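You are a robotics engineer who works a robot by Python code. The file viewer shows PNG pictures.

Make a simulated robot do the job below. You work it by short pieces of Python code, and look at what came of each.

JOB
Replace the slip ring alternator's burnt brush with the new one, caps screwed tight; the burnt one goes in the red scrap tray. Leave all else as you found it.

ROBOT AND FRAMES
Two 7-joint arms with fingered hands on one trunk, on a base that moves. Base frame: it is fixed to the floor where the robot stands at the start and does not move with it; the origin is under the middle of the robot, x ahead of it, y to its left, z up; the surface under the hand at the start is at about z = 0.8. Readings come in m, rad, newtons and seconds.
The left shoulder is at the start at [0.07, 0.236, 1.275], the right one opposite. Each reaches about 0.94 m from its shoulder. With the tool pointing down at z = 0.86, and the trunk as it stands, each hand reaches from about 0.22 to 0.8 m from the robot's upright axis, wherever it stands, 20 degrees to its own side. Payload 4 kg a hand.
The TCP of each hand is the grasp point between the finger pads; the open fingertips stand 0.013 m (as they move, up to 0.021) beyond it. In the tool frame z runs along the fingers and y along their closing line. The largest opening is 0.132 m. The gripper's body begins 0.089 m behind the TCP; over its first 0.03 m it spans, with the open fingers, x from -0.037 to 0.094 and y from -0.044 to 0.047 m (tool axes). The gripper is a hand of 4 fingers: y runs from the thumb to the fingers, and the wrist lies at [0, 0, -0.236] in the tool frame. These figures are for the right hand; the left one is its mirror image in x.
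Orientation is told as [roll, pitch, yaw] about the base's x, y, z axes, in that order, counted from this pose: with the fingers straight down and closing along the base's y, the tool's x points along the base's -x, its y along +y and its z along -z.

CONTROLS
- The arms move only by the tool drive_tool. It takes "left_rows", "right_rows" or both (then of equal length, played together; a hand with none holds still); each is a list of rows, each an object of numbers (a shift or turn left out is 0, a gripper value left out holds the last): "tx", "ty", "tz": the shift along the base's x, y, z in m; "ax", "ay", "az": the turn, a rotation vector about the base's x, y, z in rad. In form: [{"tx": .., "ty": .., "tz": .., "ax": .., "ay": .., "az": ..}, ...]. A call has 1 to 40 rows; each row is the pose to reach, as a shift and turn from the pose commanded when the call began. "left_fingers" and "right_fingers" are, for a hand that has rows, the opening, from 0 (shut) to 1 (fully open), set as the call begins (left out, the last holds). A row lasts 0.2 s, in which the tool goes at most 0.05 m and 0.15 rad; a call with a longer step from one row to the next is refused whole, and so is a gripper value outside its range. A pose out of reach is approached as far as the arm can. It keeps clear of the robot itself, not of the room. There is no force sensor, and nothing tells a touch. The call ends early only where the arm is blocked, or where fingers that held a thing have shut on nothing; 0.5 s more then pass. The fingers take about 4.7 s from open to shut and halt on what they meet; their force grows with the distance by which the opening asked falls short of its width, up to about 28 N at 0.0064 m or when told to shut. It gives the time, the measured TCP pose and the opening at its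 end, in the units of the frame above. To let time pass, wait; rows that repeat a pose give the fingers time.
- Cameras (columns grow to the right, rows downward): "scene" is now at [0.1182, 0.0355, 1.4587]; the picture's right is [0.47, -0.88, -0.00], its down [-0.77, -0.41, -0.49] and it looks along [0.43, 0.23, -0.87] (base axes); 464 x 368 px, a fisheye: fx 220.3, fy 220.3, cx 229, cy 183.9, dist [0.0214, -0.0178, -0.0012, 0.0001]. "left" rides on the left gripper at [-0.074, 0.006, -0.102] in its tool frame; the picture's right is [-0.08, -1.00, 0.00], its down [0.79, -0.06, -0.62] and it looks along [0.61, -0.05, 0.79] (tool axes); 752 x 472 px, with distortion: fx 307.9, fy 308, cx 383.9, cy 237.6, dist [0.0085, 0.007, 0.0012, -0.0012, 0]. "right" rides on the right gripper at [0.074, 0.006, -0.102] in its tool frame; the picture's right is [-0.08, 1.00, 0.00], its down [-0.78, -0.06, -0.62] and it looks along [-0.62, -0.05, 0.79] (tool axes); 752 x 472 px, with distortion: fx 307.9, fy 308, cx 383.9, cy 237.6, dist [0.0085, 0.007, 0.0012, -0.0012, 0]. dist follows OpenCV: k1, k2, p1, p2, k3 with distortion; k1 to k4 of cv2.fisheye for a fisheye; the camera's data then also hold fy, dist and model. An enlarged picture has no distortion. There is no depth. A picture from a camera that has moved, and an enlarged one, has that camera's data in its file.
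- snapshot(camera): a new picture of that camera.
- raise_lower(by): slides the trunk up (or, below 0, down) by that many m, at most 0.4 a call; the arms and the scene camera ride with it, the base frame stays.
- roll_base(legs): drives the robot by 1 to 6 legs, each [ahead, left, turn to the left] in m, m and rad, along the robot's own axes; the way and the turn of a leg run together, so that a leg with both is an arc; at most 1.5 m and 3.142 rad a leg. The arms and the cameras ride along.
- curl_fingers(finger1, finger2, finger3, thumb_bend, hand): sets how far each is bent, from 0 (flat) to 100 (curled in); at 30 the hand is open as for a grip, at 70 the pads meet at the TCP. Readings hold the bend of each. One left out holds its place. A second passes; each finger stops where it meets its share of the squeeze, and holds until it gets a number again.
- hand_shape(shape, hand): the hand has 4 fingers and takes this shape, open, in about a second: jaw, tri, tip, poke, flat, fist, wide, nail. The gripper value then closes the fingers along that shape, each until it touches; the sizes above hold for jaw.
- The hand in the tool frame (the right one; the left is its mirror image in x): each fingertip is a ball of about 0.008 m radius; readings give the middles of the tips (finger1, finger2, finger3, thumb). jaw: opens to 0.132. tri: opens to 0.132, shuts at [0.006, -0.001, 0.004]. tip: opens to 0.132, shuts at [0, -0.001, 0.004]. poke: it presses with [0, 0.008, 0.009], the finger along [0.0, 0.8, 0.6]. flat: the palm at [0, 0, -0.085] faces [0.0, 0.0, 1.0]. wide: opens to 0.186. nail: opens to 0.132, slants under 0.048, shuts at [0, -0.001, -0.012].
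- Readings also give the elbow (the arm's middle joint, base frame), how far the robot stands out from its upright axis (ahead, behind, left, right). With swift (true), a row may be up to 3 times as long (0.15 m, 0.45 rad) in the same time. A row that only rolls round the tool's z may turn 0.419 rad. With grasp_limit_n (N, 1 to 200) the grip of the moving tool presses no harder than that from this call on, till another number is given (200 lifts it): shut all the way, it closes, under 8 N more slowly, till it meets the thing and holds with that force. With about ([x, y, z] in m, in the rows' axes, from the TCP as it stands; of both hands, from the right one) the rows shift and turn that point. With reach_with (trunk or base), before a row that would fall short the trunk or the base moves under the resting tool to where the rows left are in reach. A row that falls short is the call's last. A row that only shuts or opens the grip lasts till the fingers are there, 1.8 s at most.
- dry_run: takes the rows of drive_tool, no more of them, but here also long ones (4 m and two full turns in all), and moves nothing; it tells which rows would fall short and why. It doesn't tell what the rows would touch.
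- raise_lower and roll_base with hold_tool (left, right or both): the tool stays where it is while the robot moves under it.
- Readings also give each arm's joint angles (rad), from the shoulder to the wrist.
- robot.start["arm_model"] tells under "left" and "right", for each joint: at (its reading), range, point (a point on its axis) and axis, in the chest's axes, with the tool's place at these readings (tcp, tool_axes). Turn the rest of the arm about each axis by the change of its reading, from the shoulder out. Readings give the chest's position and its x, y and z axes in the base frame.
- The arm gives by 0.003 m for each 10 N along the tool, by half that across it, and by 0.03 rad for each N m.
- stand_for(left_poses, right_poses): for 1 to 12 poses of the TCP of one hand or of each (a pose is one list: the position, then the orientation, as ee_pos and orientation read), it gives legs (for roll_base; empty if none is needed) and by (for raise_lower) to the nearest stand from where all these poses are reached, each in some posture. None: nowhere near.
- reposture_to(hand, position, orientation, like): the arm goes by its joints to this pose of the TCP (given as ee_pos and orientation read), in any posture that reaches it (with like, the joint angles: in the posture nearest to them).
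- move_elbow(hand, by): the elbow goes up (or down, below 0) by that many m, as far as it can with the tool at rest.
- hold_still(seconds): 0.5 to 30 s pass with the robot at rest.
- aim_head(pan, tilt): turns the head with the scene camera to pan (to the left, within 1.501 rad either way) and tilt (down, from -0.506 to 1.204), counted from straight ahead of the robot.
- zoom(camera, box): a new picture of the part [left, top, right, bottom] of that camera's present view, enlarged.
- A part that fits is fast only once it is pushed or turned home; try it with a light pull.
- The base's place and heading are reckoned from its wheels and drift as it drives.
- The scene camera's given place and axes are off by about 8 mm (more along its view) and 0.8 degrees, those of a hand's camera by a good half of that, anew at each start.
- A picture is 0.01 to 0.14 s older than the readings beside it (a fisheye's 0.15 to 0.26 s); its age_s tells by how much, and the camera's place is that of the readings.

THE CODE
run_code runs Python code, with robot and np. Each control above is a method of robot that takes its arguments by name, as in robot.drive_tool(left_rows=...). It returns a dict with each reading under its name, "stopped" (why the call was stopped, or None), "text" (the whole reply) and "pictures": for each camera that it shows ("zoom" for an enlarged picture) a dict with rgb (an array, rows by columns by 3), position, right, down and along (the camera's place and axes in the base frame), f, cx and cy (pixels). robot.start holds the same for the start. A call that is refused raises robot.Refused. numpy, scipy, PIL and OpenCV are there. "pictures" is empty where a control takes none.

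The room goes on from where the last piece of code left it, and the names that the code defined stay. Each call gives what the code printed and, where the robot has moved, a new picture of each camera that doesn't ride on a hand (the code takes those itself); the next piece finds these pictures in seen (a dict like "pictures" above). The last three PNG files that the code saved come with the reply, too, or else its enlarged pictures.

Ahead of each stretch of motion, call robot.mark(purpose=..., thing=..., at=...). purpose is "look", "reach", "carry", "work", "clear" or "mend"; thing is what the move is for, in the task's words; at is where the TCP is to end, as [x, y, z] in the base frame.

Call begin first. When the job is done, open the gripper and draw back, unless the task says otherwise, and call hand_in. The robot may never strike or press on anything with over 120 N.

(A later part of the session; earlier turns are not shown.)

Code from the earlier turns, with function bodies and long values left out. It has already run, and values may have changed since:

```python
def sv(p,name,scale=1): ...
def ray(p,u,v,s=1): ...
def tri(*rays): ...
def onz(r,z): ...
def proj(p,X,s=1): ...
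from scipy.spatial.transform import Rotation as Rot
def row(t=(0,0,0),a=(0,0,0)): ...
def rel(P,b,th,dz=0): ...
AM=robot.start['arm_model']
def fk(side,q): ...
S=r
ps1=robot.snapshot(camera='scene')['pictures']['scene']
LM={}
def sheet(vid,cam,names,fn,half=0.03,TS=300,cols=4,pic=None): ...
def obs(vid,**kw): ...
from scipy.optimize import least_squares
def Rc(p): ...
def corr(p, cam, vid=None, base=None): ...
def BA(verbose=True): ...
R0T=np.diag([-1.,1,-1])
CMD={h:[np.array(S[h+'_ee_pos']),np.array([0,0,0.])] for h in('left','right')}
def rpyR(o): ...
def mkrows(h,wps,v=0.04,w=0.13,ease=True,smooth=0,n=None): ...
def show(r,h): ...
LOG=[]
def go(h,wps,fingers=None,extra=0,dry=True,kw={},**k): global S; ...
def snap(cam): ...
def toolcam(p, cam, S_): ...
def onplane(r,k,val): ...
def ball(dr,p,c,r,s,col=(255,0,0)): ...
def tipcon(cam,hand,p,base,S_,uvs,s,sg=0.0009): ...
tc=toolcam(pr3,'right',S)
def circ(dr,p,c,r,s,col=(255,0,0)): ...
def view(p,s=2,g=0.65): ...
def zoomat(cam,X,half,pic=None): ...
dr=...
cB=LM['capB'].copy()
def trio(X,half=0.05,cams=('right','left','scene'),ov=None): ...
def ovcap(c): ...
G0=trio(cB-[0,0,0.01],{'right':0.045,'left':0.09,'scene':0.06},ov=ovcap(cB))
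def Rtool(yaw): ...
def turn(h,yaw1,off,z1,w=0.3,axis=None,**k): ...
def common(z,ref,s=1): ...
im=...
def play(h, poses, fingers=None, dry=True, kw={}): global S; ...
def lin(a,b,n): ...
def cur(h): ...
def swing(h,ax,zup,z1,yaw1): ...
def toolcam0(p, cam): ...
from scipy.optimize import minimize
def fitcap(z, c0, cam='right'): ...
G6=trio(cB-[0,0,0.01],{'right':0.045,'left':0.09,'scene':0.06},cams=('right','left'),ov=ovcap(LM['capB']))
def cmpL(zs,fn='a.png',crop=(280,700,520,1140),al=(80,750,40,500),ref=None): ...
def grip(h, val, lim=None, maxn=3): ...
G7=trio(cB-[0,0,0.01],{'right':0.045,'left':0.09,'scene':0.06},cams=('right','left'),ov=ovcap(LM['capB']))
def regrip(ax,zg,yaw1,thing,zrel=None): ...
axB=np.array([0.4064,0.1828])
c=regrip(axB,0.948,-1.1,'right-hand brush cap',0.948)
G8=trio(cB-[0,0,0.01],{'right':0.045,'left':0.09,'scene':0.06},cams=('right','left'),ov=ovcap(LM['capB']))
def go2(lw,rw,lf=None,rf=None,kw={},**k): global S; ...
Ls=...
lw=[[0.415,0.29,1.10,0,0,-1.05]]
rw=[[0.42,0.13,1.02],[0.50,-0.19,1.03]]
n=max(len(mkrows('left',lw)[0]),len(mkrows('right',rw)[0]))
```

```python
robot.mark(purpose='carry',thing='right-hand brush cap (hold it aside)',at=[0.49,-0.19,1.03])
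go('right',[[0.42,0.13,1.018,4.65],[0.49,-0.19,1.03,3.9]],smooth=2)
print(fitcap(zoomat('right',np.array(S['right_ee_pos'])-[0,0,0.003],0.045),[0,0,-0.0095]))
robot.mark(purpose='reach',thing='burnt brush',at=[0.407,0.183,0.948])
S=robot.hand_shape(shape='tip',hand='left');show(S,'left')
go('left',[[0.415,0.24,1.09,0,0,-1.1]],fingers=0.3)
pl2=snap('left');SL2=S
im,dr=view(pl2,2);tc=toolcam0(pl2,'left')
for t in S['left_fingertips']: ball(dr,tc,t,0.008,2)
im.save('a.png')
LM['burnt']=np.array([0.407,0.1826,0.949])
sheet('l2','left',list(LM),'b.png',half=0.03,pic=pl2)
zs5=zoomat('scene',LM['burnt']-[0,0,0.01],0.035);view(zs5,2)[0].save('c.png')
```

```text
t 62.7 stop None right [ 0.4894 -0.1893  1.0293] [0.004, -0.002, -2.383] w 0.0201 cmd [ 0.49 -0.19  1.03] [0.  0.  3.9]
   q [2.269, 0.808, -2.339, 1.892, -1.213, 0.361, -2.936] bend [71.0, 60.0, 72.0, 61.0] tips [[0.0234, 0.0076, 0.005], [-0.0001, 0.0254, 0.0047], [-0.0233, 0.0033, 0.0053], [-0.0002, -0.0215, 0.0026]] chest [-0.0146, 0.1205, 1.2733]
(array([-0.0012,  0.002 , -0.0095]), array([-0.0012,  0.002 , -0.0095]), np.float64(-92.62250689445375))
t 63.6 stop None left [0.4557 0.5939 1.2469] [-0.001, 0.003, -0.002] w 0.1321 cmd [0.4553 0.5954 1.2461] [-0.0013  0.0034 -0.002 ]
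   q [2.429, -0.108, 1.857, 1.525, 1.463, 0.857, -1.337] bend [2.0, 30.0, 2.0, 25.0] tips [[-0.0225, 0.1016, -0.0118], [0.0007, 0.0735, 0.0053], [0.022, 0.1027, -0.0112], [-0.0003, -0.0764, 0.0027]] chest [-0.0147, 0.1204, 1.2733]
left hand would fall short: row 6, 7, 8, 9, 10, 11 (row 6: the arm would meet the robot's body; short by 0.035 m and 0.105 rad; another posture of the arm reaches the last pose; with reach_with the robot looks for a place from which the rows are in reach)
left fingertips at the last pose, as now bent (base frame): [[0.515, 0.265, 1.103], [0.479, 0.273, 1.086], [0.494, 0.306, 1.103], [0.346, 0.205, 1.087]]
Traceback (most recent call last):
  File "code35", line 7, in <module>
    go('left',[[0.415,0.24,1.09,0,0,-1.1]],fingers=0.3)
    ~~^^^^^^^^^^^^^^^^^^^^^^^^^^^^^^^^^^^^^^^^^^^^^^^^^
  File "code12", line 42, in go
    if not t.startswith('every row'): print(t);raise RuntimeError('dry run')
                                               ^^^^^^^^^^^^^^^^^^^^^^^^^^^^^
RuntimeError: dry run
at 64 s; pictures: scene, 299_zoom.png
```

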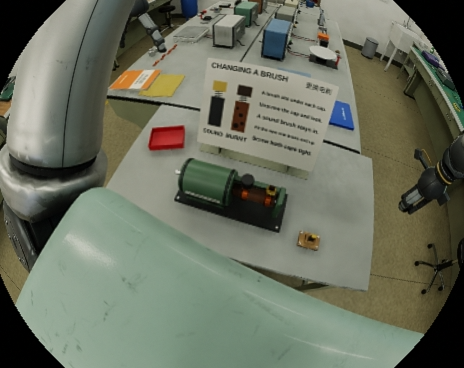

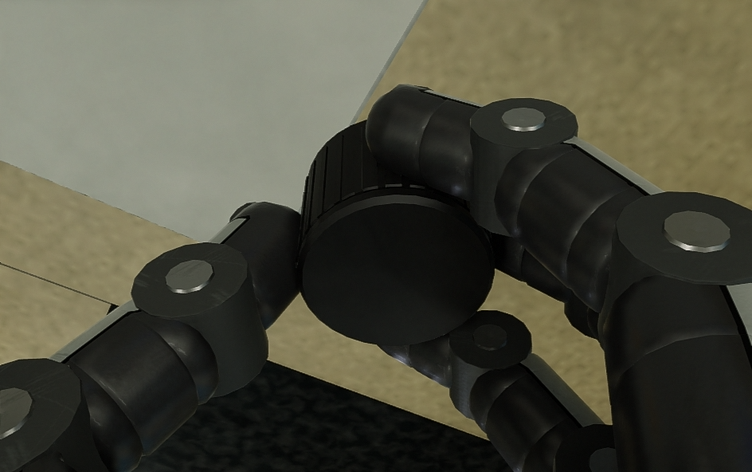

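```python
def dr_(h,wps):
    p0,o0=CMD[h];rows=[row(np.array(w[:3])-p0,(0,0,w[3]-o0[2])) for w in wps]
    return robot.dry_run(**{h+'_rows':rows})['text'].split('\n')[0][:330]
Y=-1.399;Bx=[0.407,0.183];Nx=[0.3666,0.008]
rest=[[*Bx,1.0,Y],[*Bx,0.948,Y],[*Bx,1.01,Y],[0.42,0.48,1.02,-1.1],[0.48,0.65,0.95,-1.0],[0.48,0.65,0.86,-1.0],[0.45,0.6,1.0,-1.1],[0.38,0.2,1.02,Y],[*Nx,1.0,Y],[*Nx,0.858,Y],[*Nx,1.0,Y],[*Bx,1.0,Y],[*Bx,0.948,Y]]
for first in ([[0.42,0.5,1.06,0]],[[0.42,0.45,1.06,-0.3]],[[0.43,0.5,1.08,-0.7]],[[0.43,0.55,1.1,Y]],[[0.41,0.25,1.03,0]],[[0.41,0.25,1.03,-1.1]],[[0.46,0.4,1.1,-0.4]]):
    print(first,dr_('left',first+rest))
zs5=zoomat('scene',[0.407,0.1826,0.94],0.035);view(zs5,2)[0].save('c.png')
zl5=zoomat('left',[0.407,0.1826,0.94],0.05);view(zl5,1.5)[0].save('a.png')
zl6=zoomat('left',LM['new']-[0,0,0.025],0.07);view(zl6,1.5)[0].save('b.png')
```

```text
[[0.42, 0.5, 1.06, 0]] left hand would fall short: row 2, 3, 4, 5, 9, 10, 11, 12, 13, 14 (row 2: the arm would meet the robot's body; short by 0.269 m and 1.169 rad; another posture of the arm reaches the last pose; with reach_with the robot looks for a place from which the rows are in reach)
[[0.42, 0.45, 1.06, -0.3]] left hand would fall short: row 2, 3, 4, 5, 9, 10, 11, 12, 13, 14 (row 2: the arm would meet the robot's body; short by 0.271 m and 1.082 rad; another posture of the arm reaches the last pose; with reach_with the robot looks for a place from which the rows are in reach)
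[[0.43, 0.5, 1.08, -0.7]] left hand would fall short: row 2, 3, 4, 5, 9, 10, 11, 12, 13, 14 (row 2: the arm would meet the robot's body; short by 0.281 m and 0.611 rad; another posture of the arm reaches the last pose; with reach_with the robot looks for a place from which the rows are in reach)
[[0.43, 0.55, 1.1, -1.399]] left hand would fall short: row 2, 3, 4, 5, 9, 10, 11, 12, 13, 14 (row 2: the arm would meet the robot's body; short by 0.37 m and 0.0 rad; another posture of the arm reaches the last pose; with reach_with the robot looks for a place from which the rows are in reach)
[[0.41, 0.25, 1.03, 0]] left hand would fall short: row 1, 2, 3, 4, 5, 9, 10, 11, 12, 13, 14 (row 1: the arm would meet the robot's body; short by 0.226 m and 0.0 rad; another posture of the arm reaches the last pose; with reach_with the robot looks for a place from which the rows are in reach)
[[0.41, 0.25, 1.03, -1.1]] left hand would fall short: row 1, 2, 3, 4, 5, 9, 10, 11, 12, 13, 14 (row 1: the arm would meet the robot's body; short by 0.224 m and 0.593 rad; another posture of the arm reaches the last pose; with reach_with the robot looks for a place from which the rows are in reach)
[[0.46, 0.4, 1.1, -0.4]] left hand would fall short: row 1, 2, 3, 4, 5, 9, 10, 11, 12, 13, 14 (row 1: the arm would meet the robot's body; short by 0.05 m and 0.087 rad; another posture of the arm reaches the last pose; with reach_with the robot looks for a place from which the rows are in reach)
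at 64 s; pictures: scene, c.png, a.png, b.png
```

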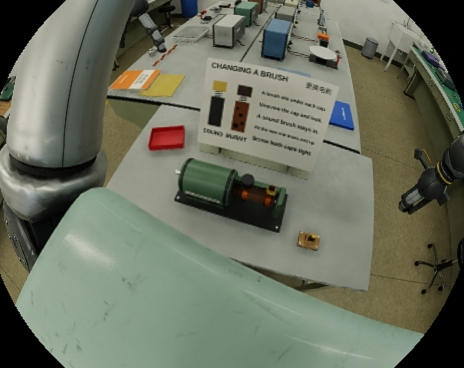

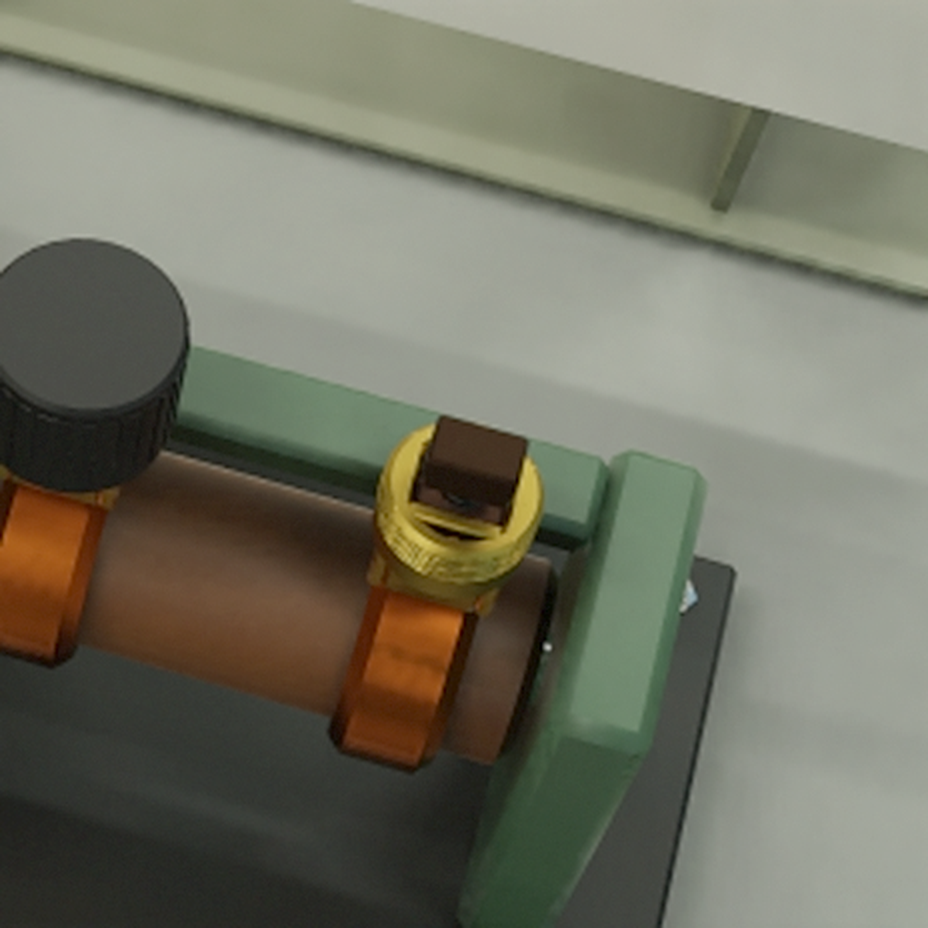

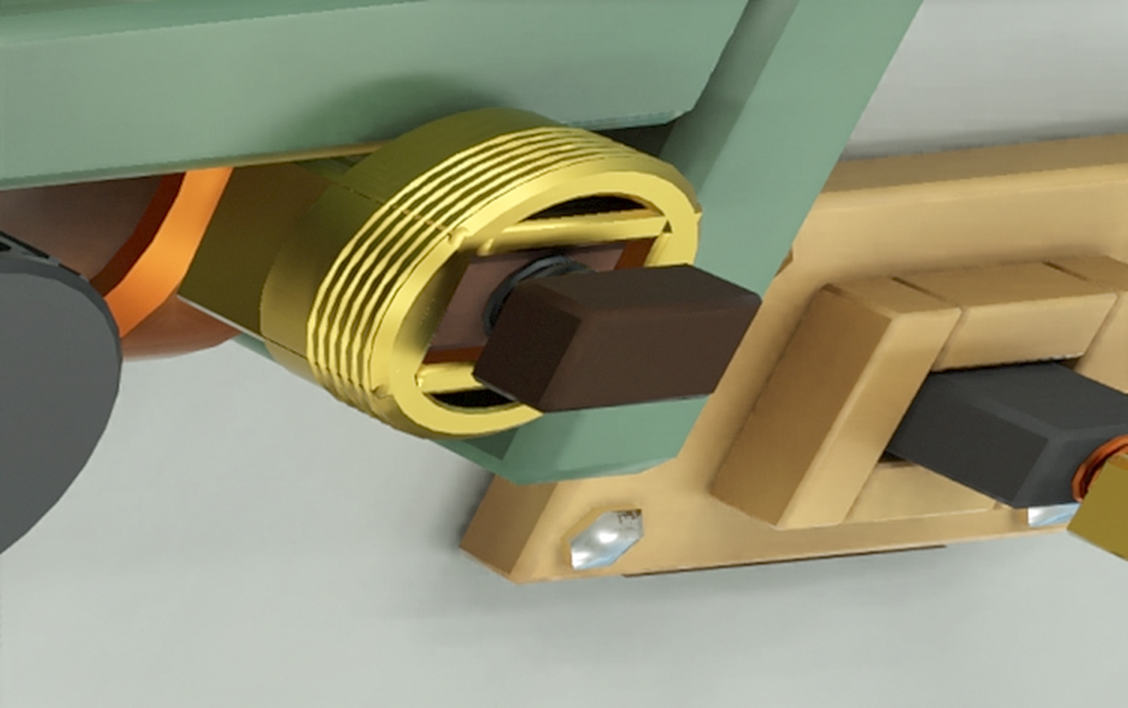

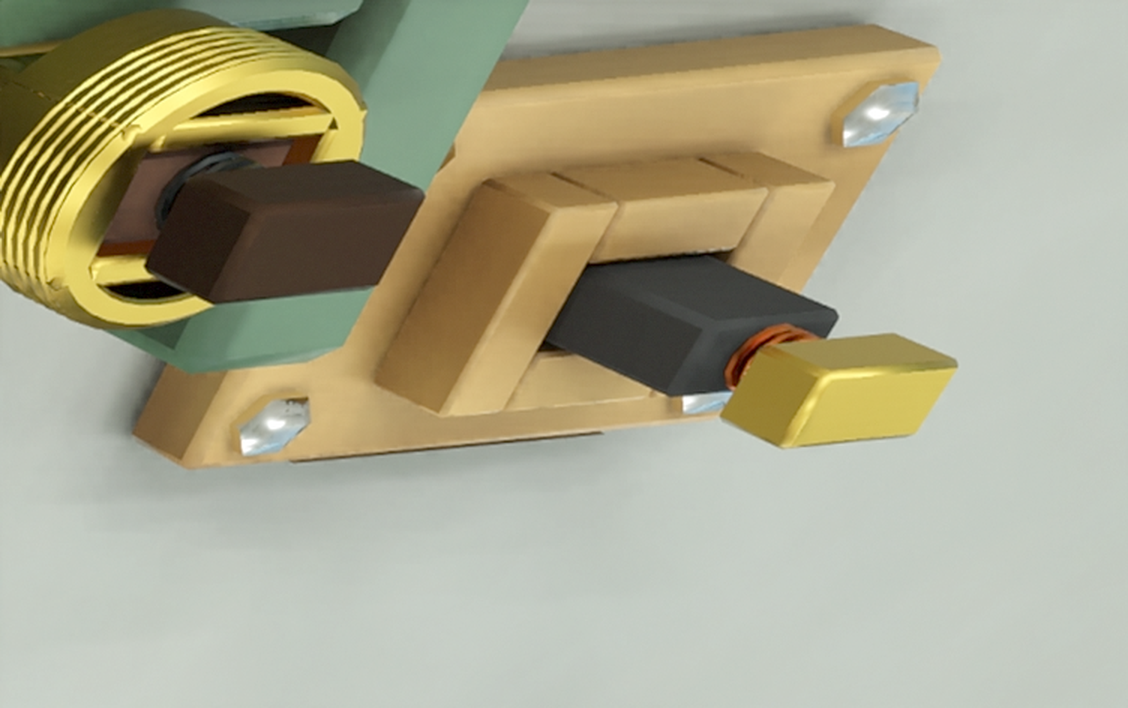

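```python
def ik(side,P,yaw,q5,q0,S_=None):
    S_=S_ or S
    C=np.array(S_['chest axes']).T;c0=np.array(S_['chest position'])
    pt=C.T@(np.array(P)-c0);Rt=C.T@Rtool(yaw)
    def f(q):
        p,Rm,_=fk(side,q);U,_,Vt=np.linalg.svd(Rm)
        return np.r_[(p-pt)*5,Rot.from_matrix(U@Vt@Rt.T).as_rotvec(),q[4]-q5]
    s=least_squares(f,q0);pts=fk(side,s.x)[2]
    return s.x,pts[3],s.cost
q0=np.array(S['left_joint angles'])
for P in ([0.43,0.55,1.1],[0.42,0.45,1.06],[0.41,0.3,1.03],[*Bx,1.0],[*Bx,0.948],[*Nx,1.0],[*Nx,0.858]):
    for q5 in (1.45,1.2,0.9,0.6):
        q,e,c=ik('left',P,Y,q5,q0);print(P,q5,np.round(q,2),'elbow(chest)',np.round(e,3),round(c,6))
print('head cam rel',ps1['position']-np.array(S['chest position']))
for y in (0.55,0.52,0.5,0.48,0.45):
    print(y,dr_('left',[[0.455,y,1.246,0]]))
for x in (0.5,0.55,0.6,0.35,0.3):
    print(x,dr_('left',[[x,0.59,1.15,0],[x,0.2,1.15,0]]))
```

```text
[0.43, 0.55, 1.1] 1.45 [ 2.04 -0.33  1.7   1.9   1.45  0.43 -2.97] elbow(chest) [0.368 0.152 0.153] 0.0
[0.43, 0.55, 1.1] 1.2 [ 2.23 -0.29  1.93  1.94  1.2   0.54 -3.03] elbow(chest) [0.341 0.162 0.203] 0.0
[0.43, 0.55, 1.1] 0.9 [ 2.42 -0.21  2.16  1.97  0.9   0.63 -3.12] elbow(chest) [0.305 0.187 0.25 ] 0.0
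[0.43, 0.55, 1.1] 0.6 [ 2.58 -0.1   2.36  1.99  0.6   0.69 -3.22] elbow(chest) [0.269 0.221 0.283] 0.0
[0.42, 0.45, 1.06] 1.45 [ 1.99 -0.61  1.76  2.1   1.45  0.33 -2.88] elbow(chest) [0.343 0.059 0.12 ] 0.0
[0.42, 0.45, 1.06] 1.2 [ 2.22 -0.55  2.04  2.13  1.2   0.41 -2.92] elbow(chest) [0.321 0.075 0.177] 0.0
[0.42, 0.45, 1.06] 0.9 [ 2.43 -0.43  2.32  2.15  0.9   0.48 -2.98] elbow(chest) [0.293 0.109 0.234] 0.0
[0.42, 0.45, 1.06] 0.6 [ 2.59 -0.27  2.55  2.17  0.6   0.53 -3.06] elbow(chest) [0.265 0.156 0.276] 0.0
[0.41, 0.3, 1.03] 1.45 [ 2.1  -1.01  1.99  2.18  1.45  0.25 -2.52] elbow(chest) [ 0.252 -0.045  0.095] 0.0
[0.41, 0.3, 1.03] 1.2 [ 2.39 -0.9   2.38  2.2   1.2   0.31 -2.56] elbow(chest) [ 0.241 -0.025  0.155] 0.0
[0.41, 0.3, 1.03] 0.9 [ 2.58 -0.71  2.7   2.22  0.9   0.38 -2.61] elbow(chest) [0.233 0.017 0.217] 0.0
[0.41, 0.3, 1.03] 0.6 [ 2.68 -0.5   2.92  2.23  0.6   0.42 -2.68] elbow(chest) [0.229 0.073 0.264] 0.0
[0.407, 0.183, 1.0] 1.45 [ 2.24 -1.24  2.25  2.04  1.45  0.16 -2.14] elbow(chest) [ 0.183 -0.087  0.069] 0.0
[0.407, 0.183, 1.0] 1.2 [ 2.56 -1.09  2.71  2.07  1.2   0.25 -2.18] elbow(chest) [ 0.183 -0.068  0.13 ] 0.0
[0.407, 0.183, 1.0] 0.9 [ 2.69 -0.87  3.01  2.1   0.9   0.34 -2.26] elbow(chest) [ 0.192 -0.029  0.192] 0.0
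[0.407, 0.183, 1.0] 0.6 [ 2.71 -0.65  3.2   2.12  0.6   0.39 -2.34] elbow(chest) [0.209 0.022 0.238] 0.0
[0.407, 0.183, 0.948] 1.45 [ 1.84 -1.29  1.93  2.01  1.45  0.02 -2.11] elbow(chest) [ 0.188 -0.092  0.023] 0.0
[0.407, 0.183, 0.948] 1.2 [ 2.32 -1.16  2.56  2.04  1.2   0.12 -2.16] elbow(chest) [ 0.196 -0.078  0.087] 0.0
[0.407, 0.183, 0.948] 0.9 [ 3.76  2.85  2.17  2.07  0.9  -2.47 -5.95] elbow(chest) [ 0.277  0.309 -0.266] 0.0
[0.407, 0.183, 0.948] 0.6 [ 2.56 -0.72  3.15  2.09  0.6   0.27 -2.33] elbow(chest) [0.235 0.005 0.202] 0.0
[0.3666, 0.008, 1.0] 1.45 [-0.03 -1.77  0.06  1.73  1.45  0.19 -1.56] elbow(chest) [ 0.098 -0.107  0.068] 0.0
[0.3666, 0.008, 1.0] 1.2 [ 3.54 -2.2  -0.01  4.89  1.2   2.49 -1.47] elbow(chest) [ 0.116 -0.048 -0.199] 0.0
[0.3666, 0.008, 1.0] 0.9 [ 2.13 -0.37  1.06  4.84  0.9  -0.6  -5.79] elbow(chest) [0.34  0.133 0.191] 0.0
[0.3666, 0.008, 1.0] 0.6 [ 2.86 -0.79  3.6   1.85  0.6   0.52 -1.88] elbow(chest) [ 0.157 -0.024  0.217] 0.0
[0.3666, 0.008, 0.858] 1.45 [ 1.34 -0.27  1.47  5.1   1.45  0.19 -6.23] elbow(chest) [ 0.4    0.171 -0.073] 0.0
[0.3666, 0.008, 0.858] 1.2 [ 1.54 -0.33  1.18  5.04  1.2  -0.09 -6.08] elbow(chest) [0.404 0.149 0.005] 0.0
[0.3666, 0.008, 0.858] 0.9 [ 3.45 -2.64 -0.41  4.97  0.9   1.96 -1.54] elbow(chest) [ 0.134  0.078 -0.303] 0.0
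[0.3666, 0.008, 0.858] 0.6 [ 2.48 -1.06  3.35  1.72  0.6   0.27 -1.82] elbow(chest) [ 0.19  -0.073  0.111] 0.0
head cam rel [0.1132 0.0368 0.1854]
0.55 every row is in reach
0.52 every row is in reach
0.5 every row is in reach
0.48 every row is in reach
0.45 every row is in reach
0.5 left hand would fall short: row 2 (row 2: the arm would meet the robot's body; short by 0.23 m and 0.0 rad; another posture of the arm reaches the last pose; with reach_with the robot looks for a place from which the rows are in reach)
0.55 left hand would fall short: row 2 (row 2: the arm would meet the robot's body; short by 0.201 m and 0.0 rad; another posture of the arm reaches the last pose; with reach_with the robot looks for a place from which the rows are in reach)
0.6 left hand would fall short: row 2 (row 2: the arm would meet the robot's body; short by 0.158 m and 0.0 rad; another posture of the arm reaches the last pose; with reach_with the robot looks for a place from which the rows are in reach)
0.35 left hand would fall short: row 2 (row 2: the arm would meet the robot's body; short by 0.253 m and 0.0 rad; another posture of the arm reaches the last pose; with reach_with the robot looks for a place from which the rows are in reach)
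0.3 left hand would fall short: row 2 (row 2: the arm would meet the robot's body; short by 0.317 m and 0.0 rad; another posture of the arm reaches the last pose; with reach_with the robot looks for a place from which the rows are in reach)
at 64 s; pictures: scene
```

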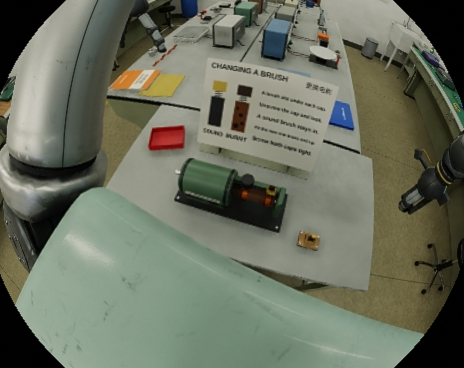

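```python
rng=np.random.default_rng(0)
lim=np.array(AM['left']['range'])
def ikb(side,P,yaw,q0,wq=0.0):
    C=np.array(S['chest axes']).T;c0=np.array(S['chest position'])
    pt=C.T@(np.array(P)-c0);Rt=C.T@Rtool(yaw)
    def f(q):
        p,Rm,_=fk(side,q)
        return np.r_[(p-pt)*5,(Rm-Rt).ravel()*.7,(q-q0)*wq]
    s=least_squares(f,np.clip(q0,lim[:,0]+.031,lim[:,1]-.031),bounds=(lim[:,0]+.03,lim[:,1]-.03),max_nfev=40)
    return s.x,fk(side,s.x)[2][3],np.linalg.norm(s.fun[:12])
for P in ([*Bx,0.948],[*Nx,0.858],[0.48,0.65,0.87]):
    out=[]
    for i in range(45):
        q,e,c=ikb('left',P,Y,rng.uniform(lim[:,0],lim[:,1]))
        if c<2e-3: out.append(np.r_[q,e])
    out=np.array(out);out=out[np.argsort(out[:,2])]
    print(P);print(np.round(out,2))
```

```text
[0.407, 0.183, 0.948]
[[ 1.91  0.34 -2.01  2.05 -1.14  0.14 -2.87  0.39  0.32  0.1 ]
 [ 1.8   0.38 -1.88  2.03 -1.28  0.09 -2.9   0.39  0.33  0.07]]
[0.3666, 0.008, 0.858]
[[ 1.97 -0.37 -2.31  1.71 -0.64  0.26 -2.48  0.36  0.09  0.11]
 [ 1.85 -0.28 -2.19  1.69 -0.85  0.19 -2.59  0.38  0.11  0.07]
 [ 1.79 -0.24 -2.13  1.68 -0.94  0.15 -2.63  0.39  0.12  0.06]
 [ 1.75 -0.22 -2.09  1.67 -1.    0.12 -2.66  0.4   0.13  0.05]
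 [ 1.69 -0.19 -2.02  1.65 -1.09  0.08 -2.7   0.4   0.14  0.03]
 [ 1.67 -0.18 -2.01  1.65 -1.11  0.07 -2.71  0.4   0.14  0.02]
 [ 1.53 -0.13 -1.85  1.61 -1.29 -0.05 -2.8   0.41  0.16 -0.02]
 [ 1.53 -0.13 -1.85  1.61 -1.3  -0.05 -2.8   0.41  0.16 -0.02]
 [ 1.52 -0.13 -1.85  1.61 -1.3  -0.06 -2.8   0.41  0.16 -0.02]
 [ 1.41 -0.11 -1.73  1.58 -1.43 -0.16 -2.85  0.4   0.17 -0.06]]
[0.48, 0.65, 0.87]
[[ 1.81  1.14 -2.25  1.42 -1.13  0.17  2.02  0.23  0.54  0.02]
 [ 1.48  1.19 -1.74  1.37 -1.32  0.02  1.92  0.22  0.55 -0.02]
 [ 1.29  1.19 -1.47  1.34 -1.4  -0.06  1.88  0.22  0.55 -0.04]
 [ 1.26  1.19 -1.41  1.34 -1.41 -0.08  1.88  0.22  0.55 -0.04]
 [ 1.22  1.19 -1.36  1.33 -1.43 -0.1   1.87  0.22  0.54 -0.05]
 [ 1.22  1.19 -1.35  1.33 -1.43 -0.1   1.87  0.22  0.54 -0.05]
 [ 1.21  1.19 -1.35  1.33 -1.43 -0.1   1.87  0.22  0.54 -0.05]
 [ 1.21  1.19 -1.34  1.33 -1.44 -0.1   1.87  0.22  0.54 -0.05]
 [-0.99  2.29  0.13  1.52 -0.61  0.42  2.34  0.27  0.49  0.1 ]
 [-1.    2.26  0.18  1.51 -0.66  0.4   2.31  0.27  0.5   0.1 ]
 [-1.01  2.23  0.23  1.5  -0.71  0.38  2.28  0.27  0.5   0.09]
 [-1.03  2.19  0.31  1.49 -0.78  0.36  2.24  0.26  0.51  0.08]
 [ 1.45  0.    1.69  1.33  1.43 -0.09 -2.73  0.41  0.27 -0.04]
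 [ 1.45  0.    1.7   1.34  1.42 -0.09 -2.74  0.41  0.27 -0.04]
 [ 1.48  0.01  1.74  1.35  1.39 -0.05 -2.75  0.41  0.27 -0.03]
 [ 1.48  0.01  1.74  1.35  1.39 -0.05 -2.75  0.41  0.27 -0.03]
 [ 1.76  0.1   2.16  1.45  0.99  0.26 -2.97  0.4   0.3   0.05]]
at 64 s; pictures: none, as the robot has not moved
```

```python
YL=0.1715+np.pi/2
q0=np.array(S['left_joint angles']);C=np.array(S['chest axes']).T;c0=np.array(S['chest position'])
for P,y in (([0.41,0.33,1.16],1.4),([0.41,0.25,1.10],1.5),([0.40,0.5,1.2],1.0)):
    q,e,c=ikb('left',P,y,np.array([2.3,0.6,-2.0,2.0,-1.2,0.5,0]),wq=0.001);print(P,np.round(q,2),e,c)
    for s in np.linspace(0,1,9):
        p,Rm,pts=fk('left',q0+s*(q-q0));print('   ',np.round(C@p+c0,3),'z',np.round(Rm[:,2],2),'elbow',np.round(C@pts[3]+c0,2),'wrist',np.round(C@pts[5]+c0,2))
```

```text
[0.41, 0.33, 1.16] [ 2.51  0.72 -2.09  2.12 -1.35  0.65 -0.45] [0.2426 0.4426 0.2168] 1.8982763161248713e-05
    [0.451 0.592 1.248] z [ 0. -0. -1.] elbow [0.29 0.35 1.53] wrist [0.45 0.59 1.48]
    [0.272 0.801 1.344] z [-0.07  0.4  -0.91] elbow [0.27 0.38 1.54] wrist [0.29 0.71 1.56]
    [-0.01   0.835  1.476] z [-0.46  0.56 -0.7 ] elbow [0.25 0.41 1.55] wrist [0.1  0.7  1.64]
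    [-0.243  0.651  1.601] z [-0.85  0.28 -0.45] elbow [0.24 0.43 1.55] wrist [-0.04  0.58  1.71]
    [-0.287  0.337  1.67 ] z [-0.92 -0.27 -0.29] elbow [0.23 0.45 1.55] wrist [-0.07  0.4   1.74]
    [-0.113  0.066  1.644] z [-0.58 -0.75 -0.32] elbow [0.23 0.48 1.55] wrist [0.02 0.24 1.72]
    [ 0.168 -0.022  1.517] z [-0.08 -0.83 -0.55] elbow [0.23 0.5  1.53] wrist [0.19 0.17 1.65]
    [0.381 0.099 1.329] z [ 0.19 -0.49 -0.85] elbow [0.23 0.53 1.51] wrist [0.34 0.22 1.53]
    [0.41 0.33 1.16] z [ 0. -0. -1.] elbow [0.23 0.56 1.49] wrist [0.41 0.33 1.4 ]
[0.41, 0.25, 1.1] [ 2.29  0.55 -1.98  2.14 -1.23  0.51 -0.1 ] [0.3056 0.3915 0.1984] 2.8023348573867123e-05
    [0.451 0.592 1.248] z [ 0. -0. -1.] elbow [0.29 0.35 1.53] wrist [0.45 0.59 1.48]
    [0.289 0.793 1.339] z [-0.07  0.41 -0.91] elbow [0.28 0.38 1.54] wrist [0.31 0.7  1.55]
    [0.032 0.839 1.482] z [-0.43  0.61 -0.66] elbow [0.27 0.4  1.54] wrist [0.13 0.7  1.64]
    [-0.193  0.677  1.628] z [-0.84  0.4  -0.36] elbow [0.27 0.41 1.54] wrist [0.01 0.58 1.71]
    [-0.256  0.371  1.709] z [-0.98 -0.13 -0.16] elbow [0.27 0.43 1.54] wrist [-0.02  0.4   1.75]
    [-0.12   0.075  1.671] z [-0.73 -0.66 -0.19] elbow [0.27 0.44 1.53] wrist [0.05 0.23 1.72]
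    [ 0.133 -0.062  1.51 ] z [-0.26 -0.84 -0.47] elbow [0.28 0.46 1.51] wrist [0.2  0.14 1.62]
    [0.35  0.018 1.286] z [ 0.06 -0.56 -0.83] elbow [0.29 0.48 1.49] wrist [0.34 0.15 1.48]
    [0.41 0.25 1.1 ] z [ 0. -0. -1.] elbow [0.29 0.51 1.47] wrist [0.41 0.25 1.34]
[0.4, 0.5, 1.2] [ 2.88  0.9  -2.54  2.03 -1.44  0.65 -1.32] [0.1491 0.4944 0.217 ] 0.13398923432664187
    [0.451 0.592 1.248] z [ 0. -0. -1.] elbow [0.29 0.35 1.53] wrist [0.45 0.59 1.48]
    [0.244 0.815 1.366] z [-0.06  0.43 -0.9 ] elbow [0.26 0.39 1.55] wrist [0.26 0.71 1.58]
    [-0.082  0.821  1.494] z [-0.48  0.54 -0.69] elbow [0.22 0.42 1.57] wrist [0.03 0.69 1.66]
    [-0.322  0.581  1.597] z [-0.86  0.15 -0.49] elbow [0.2  0.45 1.58] wrist [-0.12  0.55  1.71]
    [-0.309  0.238  1.654] z [-0.8  -0.48 -0.35] elbow [0.18 0.48 1.57] wrist [-0.12  0.35  1.74]
    [-0.05   0.014  1.645] z [-0.29 -0.89 -0.36] elbow [0.16 0.51 1.57] wrist [0.02 0.22 1.73]
    [0.276 0.032 1.548] z [ 0.28 -0.8  -0.53] elbow [0.16 0.54 1.55] wrist [0.21 0.22 1.67]
    [0.46  0.242 1.375] z [ 0.44 -0.37 -0.82] elbow [0.15 0.58 1.53] wrist [0.36 0.33 1.57]
    [0.41  0.479 1.192] z [ 0.05  0.01 -1.  ] elbow [0.14 0.61 1.49] wrist [0.4  0.48 1.43]
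at 64 s; pictures: none, as the robot has not moved
```

```python
P=[0.41,0.30,1.17];q,e,c=ikb('left',P,1.4,np.array([2.4,0.6,-2.0,2.1,-1.25,0.6,0]),wq=0.001);print(q,c)
robot.mark(purpose='reach',thing='burnt brush',at=[0.407,0.183,0.948])
try:
    S=robot.reposture_to(hand='left',position=P,orientation=[0,0,1.4],like=[float(x) for x in q]);print(S['text'])
    CMD['left']=[np.array(P),np.array([0,0,1.4])]
except robot.Refused as e: print('refused',e)
```

```text
[ 2.499   0.6492 -2.0487  2.099  -1.3242  0.6803 -0.3822] 1.6140766213581723e-05
refused it found no way there; nothing moved
at 64 s; pictures: scene
```

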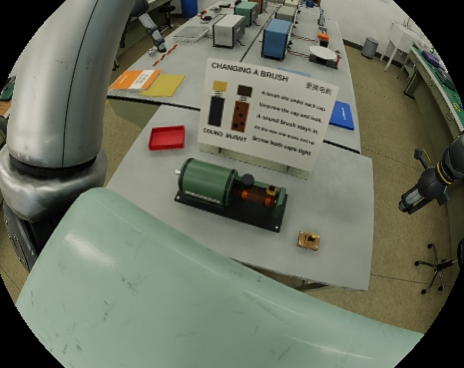

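```python
m=AM['left'];AX=np.array([np.array(a)/np.linalg.norm(a) for a in m['axis']]);PT=np.array(m['point']);AT=np.array(m['at'])
def fkv(Q):
    n=len(Q);Rm=np.tile(np.eye(3),(n,1,1));t=np.zeros((n,3));pts=[]
    for i in range(7):
        pts.append(Rm@PT[i]+t)
        Ri=Rot.from_rotvec(np.outer(Q[:,i]-AT[i],AX[i])).as_matrix()
        t=np.einsum('nij,nj->ni',Rm,PT[i]-Ri@PT[i])+t;Rm=Rm@Ri
    return (Rm@np.array(m['tcp'])+t)@C.T+c0, C@Rm@np.array(m['tool_axes']).T, np.stack(pts,1)@C.T+c0
def segd(P,a,b):
    d=b-a;s=np.clip((P-a)@d/max(d@d,1e-9),0,1);return np.linalg.norm(P-a-np.outer(s,d),axis=1)
q0=np.array(S['left_joint angles']);ss=np.linspace(0,1,15)[:,None]
def leg(qa,qb):
    p,Rm,pts=fkv(qa+ss*(qb-qa));return p,Rm,pts,segd(p,p[0],p[-1]).max(),min(p[0,2],p[-1,2])-p[:,2].min()
qT=ikb('left',[0.41,0.30,1.15],1.4,np.array([2.4,0.6,-2.0,2.1,-1.3,0.6,0]),wq=0.001)[0]
def cost(qv):
    tot=0
    for qa,qb in((q0,qv),(qv,qT)):
        p,Rm,pts,dev,sink=leg(qa,qb)
        el=pts[:,3]-c0
        tot+=np.linalg.norm(np.diff(p,axis=0),axis=1).sum()+30*max(0,dev-0.16)+30*max(0,sink-0.03)+30*max(0,1.16-p[:-2,2].min())+30*max(0,0.19-el[:,1].min())+0.03*np.abs(qb-qa).max()+0.01*np.linalg.norm(qb-qa)
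    return tot
res=[]
for i in range(14):
    x0=(q0+qT)/2+rng.normal(0,0.6,7);x0=np.clip(x0,lim[:,0]+.06,lim[:,1]-.06)
    s=minimize(cost,x0,method='SLSQP',bounds=list(zip(lim[:,0]+.05,lim[:,1]-.05)),options=dict(maxiter=60));res.append((s.fun,s.x))
res.sort(key=lambda x:x[0])
for f,x in res[:6]: print(round(f,3),np.round(x,2))
qv=res[0][1]
for qa,qb in((q0,qv),(qv,qT)):
    p,Rm,pts,dev,sink=leg(qa,qb);print('dev',dev,'sink',sink)
    for i in range(0,15,2): print('   ',np.round(p[i],3),'z',np.round(Rm[i][:,2],2),'elbow',np.round(pts[i,3],2),'wrist',np.round(pts[i,5],2))
```

```text
2.84 [ 0.18  1.7   0.04  0.16 -1.42  1.96 -0.75]
3.268 [ 0.32  1.68 -0.08  0.11 -1.42  1.96 -0.92]
4.946 [ 0.98  2.14 -0.71  0.56 -1.41  1.96 -0.55]
5.168 [ 1.11  2.12 -0.72  0.63 -1.42  1.96 -0.54]
5.768 [ 2.91 -0.2   2.19  2.46 -1.42  1.96 -1.31]
6.08 [ 2.23 -0.16  0.43  2.46  1.42  1.96 -1.07]
dev 0.15999515868348013 sink 0.030273289127341174
    [0.451 0.592 1.248] z [ 0.  0. -1.] elbow [0.29 0.35 1.53] wrist [0.45 0.59 1.48]
    [0.325 0.827 1.218] z [-0.46  0.33 -0.82] elbow [0.34 0.44 1.45] wrist [0.43 0.75 1.41]
    [0.174 0.952 1.315] z [-0.89  0.37 -0.27] elbow [0.35 0.52 1.35] wrist [0.38 0.86 1.38]
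    [0.141 0.964 1.466] z [-0.9   0.15  0.41] elbow [0.31 0.59 1.26] wrist [0.35 0.93 1.37]
    [0.224 0.927 1.538] z [-0.52 -0.15  0.84] elbow [0.23 0.64 1.22] wrist [0.35 0.96 1.34]
    [0.311 0.903 1.497] z [-0.03 -0.35  0.94] elbow [0.16 0.68 1.21] wrist [0.32 0.99 1.28]
    [0.324 0.912 1.427] z [ 0.43 -0.39  0.81] elbow [0.1  0.7  1.26] wrist [0.22 1.   1.24]
    [0.29  0.939 1.416] z [ 0.8  -0.26  0.54] elbow [0.07 0.7  1.32] wrist [0.1  1.   1.29]
dev 0.18108430405292478 sink 0.0
    [0.29  0.939 1.416] z [ 0.8  -0.26  0.54] elbow [0.07 0.7  1.32] wrist [0.1  1.   1.29]
    [0.389 0.871 1.318] z [ 0.79 -0.45  0.41] elbow [0.09 0.7  1.28] wrist [0.2  0.98 1.22]
    [0.489 0.736 1.26 ] z [ 0.63 -0.72  0.29] elbow [0.13 0.69 1.24] wrist [0.34 0.91 1.19]
    [0.545 0.561 1.244] z [ 0.33 -0.94  0.11] elbow [0.18 0.68 1.24] wrist [0.47 0.78 1.22]
    [0.54  0.394 1.242] z [-0.   -0.98 -0.19] elbow [0.23 0.65 1.27] wrist [0.54 0.63 1.29]
    [0.491 0.282 1.221] z [-0.21 -0.8  -0.56] elbow [0.27 0.62 1.33] wrist [0.54 0.47 1.35]
    [0.44  0.252 1.181] z [-0.19 -0.44 -0.88] elbow [0.28 0.58 1.41] wrist [0.48 0.35 1.39]
    [0.41 0.3  1.15] z [-0. -0. -1.] elbow [0.25 0.55 1.49] wrist [0.41 0.3  1.39]
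at 64 s; pictures: none, as the robot has not moved
```

```python
def costN(x,qT,devmax=0.16):
    Q=[q0]+list(x.reshape(-1,7))+[qT];tot=0
    for k,(qa,qb) in enumerate(zip(Q[:-1],Q[1:])):
        p,Rm,pts,dev,sink=leg(qa,qb);el=pts[:,3]-c0
        tot+=np.linalg.norm(np.diff(p,axis=0),axis=1).sum()+300*max(0,dev-devmax)**2+300*max(0,sink-0.025)**2+300*np.sum(np.maximum(0,1.15-p[:,2])**2)+300*np.sum(np.maximum(0,0.2-el[:,1])**2)+0.02*np.linalg.norm(qb-qa)
    return tot
import time
for K in (1,2):
    res=[];t0=time.time()
    for i in range(6):
        if K==1: x0=np.array([1.6,0.4,0,0.4,0,1.6,-0.8])
        else: x0=np.array([1.7,0.3,1.2,0.4,1.0,1.6,-1,1.7,0.5,-1.2,0.4,-1,1.6,-0.5])
        L=np.tile(lim,(K,1));x0=np.clip(x0+(i>0)*rng.normal(0,0.35,7*K),L[:,0]+.06,L[:,1]-.06)
        s=minimize(costN,x0,args=(qT,),method='SLSQP',bounds=list(zip(L[:,0]+.05,L[:,1]-.05)),options=dict(maxiter=50));res.append((s.fun,s.x))
        if time.time()-t0>25: break
    res.sort(key=lambda x:x[0])
    for f,x in res[:4]: print(round(f,3),np.round(x,2))
    Q=[q0]+list(res[0][1].reshape(-1,7))+[qT]
    for qa,qb in zip(Q[:-1],Q[1:]):
        p,Rm,pts,dev,sink=leg(qa,qb);print('dev',dev,'sink',sink)
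        for i in (0,3,7,11,14): print('   ',np.round(p[i],3),'z',np.round(Rm[i][:,2],2),'elbow',np.round(pts[i,3],2),'wrist',np.round(pts[i,5],2))
    globals()['QQ%d'%K]=Q
```

```text
2.236 [ 0.1   1.62  0.15  0.19 -1.42  1.96 -0.69]
2.666 [ 0.44  1.86 -0.32  0.23 -1.42  1.96 -2.95]
2.833 [ 0.56  1.84 -0.38  0.2  -1.42  1.96 -1.21]
5.864 [ 0.06 -0.08 -0.78  1.57  1.42  1.96 -0.94]
dev 0.16624189011483387 sink 0.03727474663594932
    [0.451 0.592 1.248] z [ 0.  0. -1.] elbow [0.29 0.35 1.53] wrist [0.45 0.59 1.48]
    [0.252 0.9   1.241] z [-0.71  0.39 -0.58] elbow [0.36 0.47 1.39] wrist [0.42 0.81 1.38]
    [0.185 0.952 1.492] z [-0.74  0.03  0.67] elbow [0.28 0.61 1.22] wrist [0.36 0.94 1.33]
    [0.334 0.904 1.434] z [ 0.19 -0.36  0.91] elbow [0.13 0.69 1.21] wrist [0.29 0.99 1.22]
    [0.305 0.937 1.381] z [ 0.78 -0.26  0.57] elbow [0.08 0.7  1.3 ] wrist [0.12 1.   1.25]
dev 0.17713942322944076 sink 0.0
    [0.305 0.937 1.381] z [ 0.78 -0.26  0.57] elbow [0.08 0.7  1.3 ] wrist [0.12 1.   1.25]
    [0.455 0.794 1.266] z [ 0.7  -0.6   0.39] elbow [0.11 0.7  1.24] wrist [0.29 0.94 1.17]
    [0.551 0.454 1.243] z [ 0.12 -0.99  0.  ] elbow [0.22 0.66 1.24] wrist [0.52 0.69 1.24]
    [0.46  0.247 1.201] z [-0.24 -0.63 -0.74] elbow [0.28 0.6  1.37] wrist [0.52 0.4  1.38]
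    [0.41 0.3  1.15] z [-0. -0. -1.] elbow [0.25 0.55 1.49] wrist [0.41 0.3  1.39]
1.15 [ 2.31 -0.18  1.48  2.46  1.42  1.96 -1.22  2.13  1.32 -1.1   2.46 -1.42  1.96 -0.9 ]
1.153 [ 2.57 -0.18  1.52  2.46  1.42  1.96 -1.22  1.29  1.59 -0.6   2.46 -1.42  1.96 -0.8 ]
1.217 [ 0.71 -0.16  0.76  1.31  1.42  1.73 -1.07  0.03  1.58  0.02  1.26 -1.42  1.96 -0.71]
1.241 [ 0.76 -0.17  0.89  1.14  1.42  1.69 -1.02 -0.02  1.58  0.01  1.11 -1.42  1.96 -0.81]
dev 0.08410252064514825 sink 0.024836644748395642
    [0.451 0.592 1.248] z [ 0.  0. -1.] elbow [0.29 0.35 1.53] wrist [0.45 0.59 1.48]
    [0.336 0.595 1.226] z [-0.29 -0.06 -0.96] elbow [0.29 0.34 1.53] wrist [0.4  0.61 1.45]
    [0.199 0.551 1.231] z [-0.58 -0.26 -0.77] elbow [0.3  0.33 1.52] wrist [0.34 0.61 1.41]
    [0.101 0.474 1.265] z [-0.71 -0.51 -0.49] elbow [0.3  0.33 1.52] wrist [0.27 0.6  1.38]
    [0.057 0.41  1.302] z [-0.7  -0.68 -0.24] elbow [0.3  0.32 1.51] wrist [0.22 0.57 1.36]
dev 0.04018412267921145 sink 0.0
    [0.057 0.41  1.302] z [-0.7  -0.68 -0.24] elbow [0.3  0.32 1.51] wrist [0.22 0.57 1.36]
    [0.034 0.397 1.312] z [ 0.01 -0.91 -0.41] elbow [0.3  0.43 1.51] wrist [0.03 0.61 1.41]
    [0.027 0.373 1.323] z [ 0.45 -0.31 -0.84] elbow [0.26 0.55 1.47] wrist [-0.08  0.45  1.52]
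    [0.045 0.356 1.333] z [-0.31  0.06 -0.95] elbow [0.2  0.64 1.41] wrist [0.12 0.34 1.56]
    [0.075 0.354 1.332] z [-0.8  -0.31 -0.51] elbow [0.14 0.68 1.35] wrist [0.26 0.43 1.45]
dev 0.05387892499892829 sink 0.0
    [0.075 0.354 1.332] z [-0.8  -0.31 -0.51] elbow [0.14 0.68 1.35] wrist [0.26 0.43 1.45]
    [0.136 0.316 1.298] z [-0.7  -0.33 -0.63] elbow [0.18 0.66 1.38] wrist [0.3  0.39 1.45]
    [0.226 0.277 1.24 ] z [-0.51 -0.31 -0.8 ] elbow [0.21 0.63 1.42] wrist [0.35 0.35 1.43]
    [0.327 0.272 1.18 ] z [-0.24 -0.18 -0.95] elbow [0.24 0.58 1.46] wrist [0.38 0.31 1.41]
    [0.41 0.3  1.15] z [-0. -0. -1.] elbow [0.25 0.55 1.49] wrist [0.41 0.3  1.39]
at 64 s; pictures: none, as the robot has not moved
```

```python
lim2=lim.copy();lim2[5,1]=0.95
for K in (1,2):
    res=[];t0=time.time()
    for i in range(7):
        if K==1: x0=np.array([1.3,0.4,0,0.9,0,-1.6,-0.8])
        else: x0=np.array([1.7,0.3,1.2,0.8,1.0,-1.3,-1,1.7,0.5,-1.2,0.8,-1,-1.3,-0.5])
        L=np.tile(lim2,(K,1));x0=np.clip(x0+(i>0)*rng.normal(0,0.4,7*K),L[:,0]+.06,L[:,1]-.06)
        s=minimize(costN,x0,args=(qT,),method='SLSQP',bounds=list(zip(L[:,0]+.05,L[:,1]-.05)),options=dict(maxiter=50));res.append((s.fun,s.x))
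        if time.time()-t0>25: break
    res.sort(key=lambda x:x[0])
    for f,x in res[:4]: print(round(f,3),np.round(x,2))
    Q=[q0]+list(res[0][1].reshape(-1,7))+[qT]
    for qa,qb in zip(Q[:-1],Q[1:]):
        p,Rm,pts,dev,sink=leg(qa,qb);print('dev',dev,'sink',sink)
        for i in (0,3,7,11,14): print('   ',np.round(p[i],3),'z',np.round(Rm[i][:,2],2),'elbow',np.round(pts[i,3],2),'wrist',np.round(pts[i,5],2))
    globals()['QQ%d'%K]=Q
```

```text
10.237 [ 0.36  1.5   0.25  1.52 -1.42 -1.96 -0.79]
10.237 [ 0.36  1.51  0.25  1.52 -1.42 -1.96 -0.99]
10.237 [ 0.35  1.5   0.26  1.52 -1.42 -1.96 -0.7 ]
10.238 [ 0.35  1.5   0.26  1.52 -1.42 -1.96 -0.32]
dev 0.21026959629244266 sink 0.08183060329722203
    [0.451 0.592 1.248] z [ 0.  0. -1.] elbow [0.29 0.35 1.53] wrist [0.45 0.59 1.48]
    [0.323 0.948 1.176] z [-0.07  0.62 -0.78] elbow [0.35 0.47 1.41] wrist [0.34 0.8  1.36]
    [0.179 1.085 1.539] z [0.04 0.92 0.39] elbow [0.3  0.6  1.25] wrist [0.17 0.87 1.45]
    [0.4   0.986 1.457] z [ 0.45  0.87 -0.2 ] elbow [0.16 0.68 1.21] wrist [0.29 0.78 1.5 ]
    [0.303 0.97  1.414] z [-0.28  0.94  0.19] elbow [0.09 0.7  1.27] wrist [0.37 0.75 1.37]
dev 0.2993614424717948 sink 0.0
    [0.303 0.97  1.414] z [-0.28  0.94  0.19] elbow [0.09 0.7  1.27] wrist [0.37 0.75 1.37]
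    [0.51  0.876 1.27 ] z [ 0.35  0.91 -0.24] elbow [0.14 0.69 1.23] wrist [0.43 0.66 1.33]
    [0.673 0.517 1.218] z [ 0.82  0.15 -0.55] elbow [0.24 0.65 1.26] wrist [0.48 0.48 1.35]
    [0.553 0.27  1.177] z [ 0.44 -0.26 -0.86] elbow [0.28 0.59 1.38] wrist [0.45 0.33 1.38]
    [0.41 0.3  1.15] z [-0. -0. -1.] elbow [0.25 0.55 1.49] wrist [0.41 0.3  1.39]
1.147 [ 1.46  0.23  1.66  0.65  1.42 -1.91 -1.09  1.46  0.23 -1.81  0.65 -1.42 -1.91 -0.6 ]
1.149 [ 1.49  0.22  1.65  0.65  1.42 -1.91 -1.16  1.49  0.22 -1.84  0.65 -1.42 -1.91 -0.57]
1.151 [ 1.43  0.16  1.71  0.65  1.42 -1.91 -1.02  1.43  0.16 -1.76  0.65 -1.42 -1.91 -0.65]
1.158 [ 1.47  0.2   1.49  0.66  1.42 -1.92 -1.33  1.48  0.2  -1.81  0.66 -1.42 -1.91 -0.28]
dev 0.0578606681877798 sink 0.0
    [0.451 0.592 1.248] z [ 0.  0. -1.] elbow [0.29 0.35 1.53] wrist [0.45 0.59 1.48]
    [0.599 0.602 1.215] z [ 0.41 -0.06 -0.91] elbow [0.33 0.37 1.48] wrist [0.5  0.62 1.43]
    [0.74  0.579 1.2  ] z [ 0.78 -0.26 -0.57] elbow [0.37 0.41 1.39] wrist [0.56 0.64 1.34]
    [0.784 0.533 1.198] z [ 0.85 -0.52 -0.09] elbow [0.39 0.44 1.3 ] wrist [0.58 0.66 1.22]
    [0.752 0.519 1.195] z [ 0.73 -0.61  0.31] elbow [0.38 0.46 1.23] wrist [0.58 0.66 1.12]
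dev 0.00014140931658086997 sink 0.0
    [0.752 0.519 1.195] z [ 0.73 -0.61  0.31] elbow [0.38 0.46 1.23] wrist [0.58 0.66 1.12]
    [0.752 0.519 1.195] z [ 0.53 -0.74 -0.42] elbow [0.38 0.46 1.26] wrist [0.63 0.69 1.29]
    [0.752 0.519 1.195] z [ 0.18  0.14 -0.97] elbow [0.39 0.43 1.27] wrist [0.71 0.49 1.43]
    [0.752 0.519 1.195] z [ 0.15  0.96 -0.23] elbow [0.4  0.41 1.25] wrist [0.72 0.29 1.25]
    [0.752 0.518 1.195] z [0.42 0.78 0.46] elbow [0.39 0.4  1.23] wrist [0.65 0.33 1.09]
dev 0.10741868880168098 sink 0.002110466271668443
    [0.752 0.518 1.195] z [0.42 0.78 0.46] elbow [0.39 0.4  1.23] wrist [0.65 0.33 1.09]
    [0.789 0.5   1.19 ] z [0.61 0.79 0.02] elbow [0.39 0.44 1.3 ] wrist [0.65 0.31 1.19]
    [0.757 0.405 1.17 ] z [ 0.71  0.47 -0.53] elbow [0.36 0.48 1.39] wrist [0.59 0.3  1.29]
    [0.594 0.316 1.15 ] z [ 0.42  0.1  -0.9 ] elbow [0.3  0.52 1.45] wrist [0.49 0.29 1.36]
    [0.41 0.3  1.15] z [-0. -0. -1.] elbow [0.25 0.55 1.49] wrist [0.41 0.3  1.39]
at 64 s; pictures: none, as the robot has not moved
```

```python
qT=ikb('left',[0.43,0.29,1.18],1.4,np.array([2.4,0.6,-2.0,2.1,-1.3,0.6,0]),wq=0.001)[0]
def costM(x):
    Q=[q0]+list(x.reshape(-1,7))+[qT];tot=0
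    for k,(qa,qb) in enumerate(zip(Q[:-1],Q[1:])):
        p,Rm,pts,dev,sink=leg(qa,qb);el=pts[:,3]-c0
        zmin=np.interp(p[:,0],[0.48,0.58],[1.17,1.23])
        tot+=np.linalg.norm(np.diff(p,axis=0),axis=1).sum()+0.3*np.linalg.norm(np.diff(pts[:,5],axis=0),axis=1).sum()+300*max(0,dev-0.14)**2+300*max(0,sink-0.02)**2+300*np.sum(np.maximum(0,zmin-p[:,2])**2)+300*np.sum(np.maximum(0,1.26-pts[:,4:6,2])**2)+300*np.sum(np.maximum(0,0.2-el[:,1])**2)+0.1*np.linalg.norm(qb-qa)
    return tot
L=np.tile(lim2,(2,1))
s=minimize(costM,np.r_[QQ2[1],QQ2[2]],method='SLSQP',bounds=list(zip(L[:,0]+.1,L[:,1]-.1)),options=dict(maxiter=150))
Q=[q0]+list(s.x.reshape(-1,7))+[qT];print(np.round(Q,2))
for qa,qb in zip(Q[:-1],Q[1:]):
    p,Rm,pts,dev,sink=leg(qa,qb);print('dev',dev,'sink',sink)
    for i in (0,3,7,11,14): print('   ',np.round(p[i],3),'z',np.round(Rm[i][:,2],2),'elbow',np.round(pts[i,3],2),'wrist',np.round(pts[i,5],2))
def poseof(q):
    p,Rm,_=fkv(q[None]);U,_,Vt=np.linalg.svd(Rm[0]);return p[0],Rot.from_matrix(U@Vt@R0T.T).as_euler('xyz')
for q in Q: print(poseof(q))
```

```text
[[ 2.43 -0.11  1.86  1.52  1.46  0.86 -1.34]
 [ 1.72  0.13  1.24  0.65  1.37 -1.91 -1.06]
 [ 1.72  0.13 -1.36  0.65 -1.37 -1.91 -0.71]
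 [ 2.48  0.59 -2.05  2.   -1.34  0.7  -0.43]]
dev 0.1405937288026189 sink 0.0
    [0.451 0.592 1.248] z [ 0.  0. -1.] elbow [0.29 0.35 1.53] wrist [0.45 0.59 1.48]
    [0.591 0.629 1.27 ] z [ 0.46  0.05 -0.89] elbow [0.32 0.36 1.5 ] wrist [0.48 0.62 1.48]
    [0.733 0.616 1.338] z [ 0.86 -0.09 -0.51] elbow [0.35 0.39 1.44] wrist [0.53 0.64 1.46]
    [0.787 0.522 1.381] z [ 0.86 -0.49 -0.11] elbow [0.38 0.41 1.38] wrist [0.58 0.64 1.41]
    [0.762 0.447 1.38 ] z [ 0.61 -0.78  0.14] elbow [0.39 0.43 1.33] wrist [0.62 0.63 1.35]
dev 0.00047802944645547777 sink 5.25627184000399e-06
    [0.762 0.447 1.38 ] z [ 0.61 -0.78  0.14] elbow [0.39 0.43 1.33] wrist [0.62 0.63 1.35]
    [0.762 0.447 1.38 ] z [ 0.55 -0.69 -0.47] elbow [0.39 0.42 1.35] wrist [0.63 0.61 1.49]
    [0.762 0.446 1.381] z [ 0.44  0.1  -0.89] elbow [0.39 0.4  1.36] wrist [0.66 0.42 1.59]
    [0.762 0.446 1.38 ] z [ 0.35  0.85 -0.41] elbow [0.39 0.38 1.35] wrist [0.68 0.25 1.48]
    [0.762 0.446 1.38 ] z [0.38 0.9  0.21] elbow [0.39 0.37 1.33] wrist [0.67 0.23 1.33]
dev 0.1411565578600929 sink 0.0
    [0.762 0.446 1.38 ] z [0.38 0.9  0.21] elbow [0.39 0.37 1.33] wrist [0.67 0.23 1.33]
    [0.802 0.389 1.392] z [ 0.72  0.69 -0.03] elbow [0.38 0.4  1.38] wrist [0.63 0.23 1.4 ]
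    [0.768 0.296 1.339] z [ 0.86  0.27 -0.42] elbow [0.34 0.45 1.44] wrist [0.56 0.23 1.44]
    [0.611 0.265 1.234] z [ 0.51  0.03 -0.86] elbow [0.29 0.49 1.48] wrist [0.49 0.26 1.44]
    [0.43 0.29 1.18] z [-0. -0. -1.] elbow [0.25 0.52 1.51] wrist [0.43 0.29 1.42]
(array([0.4509, 0.5925, 1.2484]), array([ 0.0002, -0.0006, -0.0031]))
(array([0.7617, 0.4472, 1.3803]), array([ 3.1308, -1.4305,  2.2472]))
(array([0.7619, 0.4456, 1.3804]), array([-1.7861, -0.2349,  2.7899]))
(array([0.43, 0.29, 1.18]), array([-0. , -0. ,  1.4]))
at 64 s; pictures: none, as the robot has not moved
```

```python
robot.mark(purpose='reach',thing='burnt brush',at=[0.407,0.183,0.948])
for q in Q[1:]:
    p,o=poseof(q)
    S=robot.reposture_to(hand='left',position=[float(x) for x in p],orientation=[float(x) for x in o],like=[float(x) for x in q]);show(S,'left')
    if S['stopped'] or np.abs(np.array(S['left_joint angles'])-q).max()>0.5: print(S['text']);break
else:
    CMD['left']=[p.copy(),np.array([0,0,1.4])]
show(S,'right')
```

```text
Traceback (most recent call last):
  File "code45", line 5, in <module>
    S=robot.reposture_to(hand='left',position=[float(x) for x in p],orientation=[float(x) for x in o],like=[float(x) for x in q]);show(S,'left')
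Refused: it found no way there; nothing moved
at 64 s; pictures: scene
```

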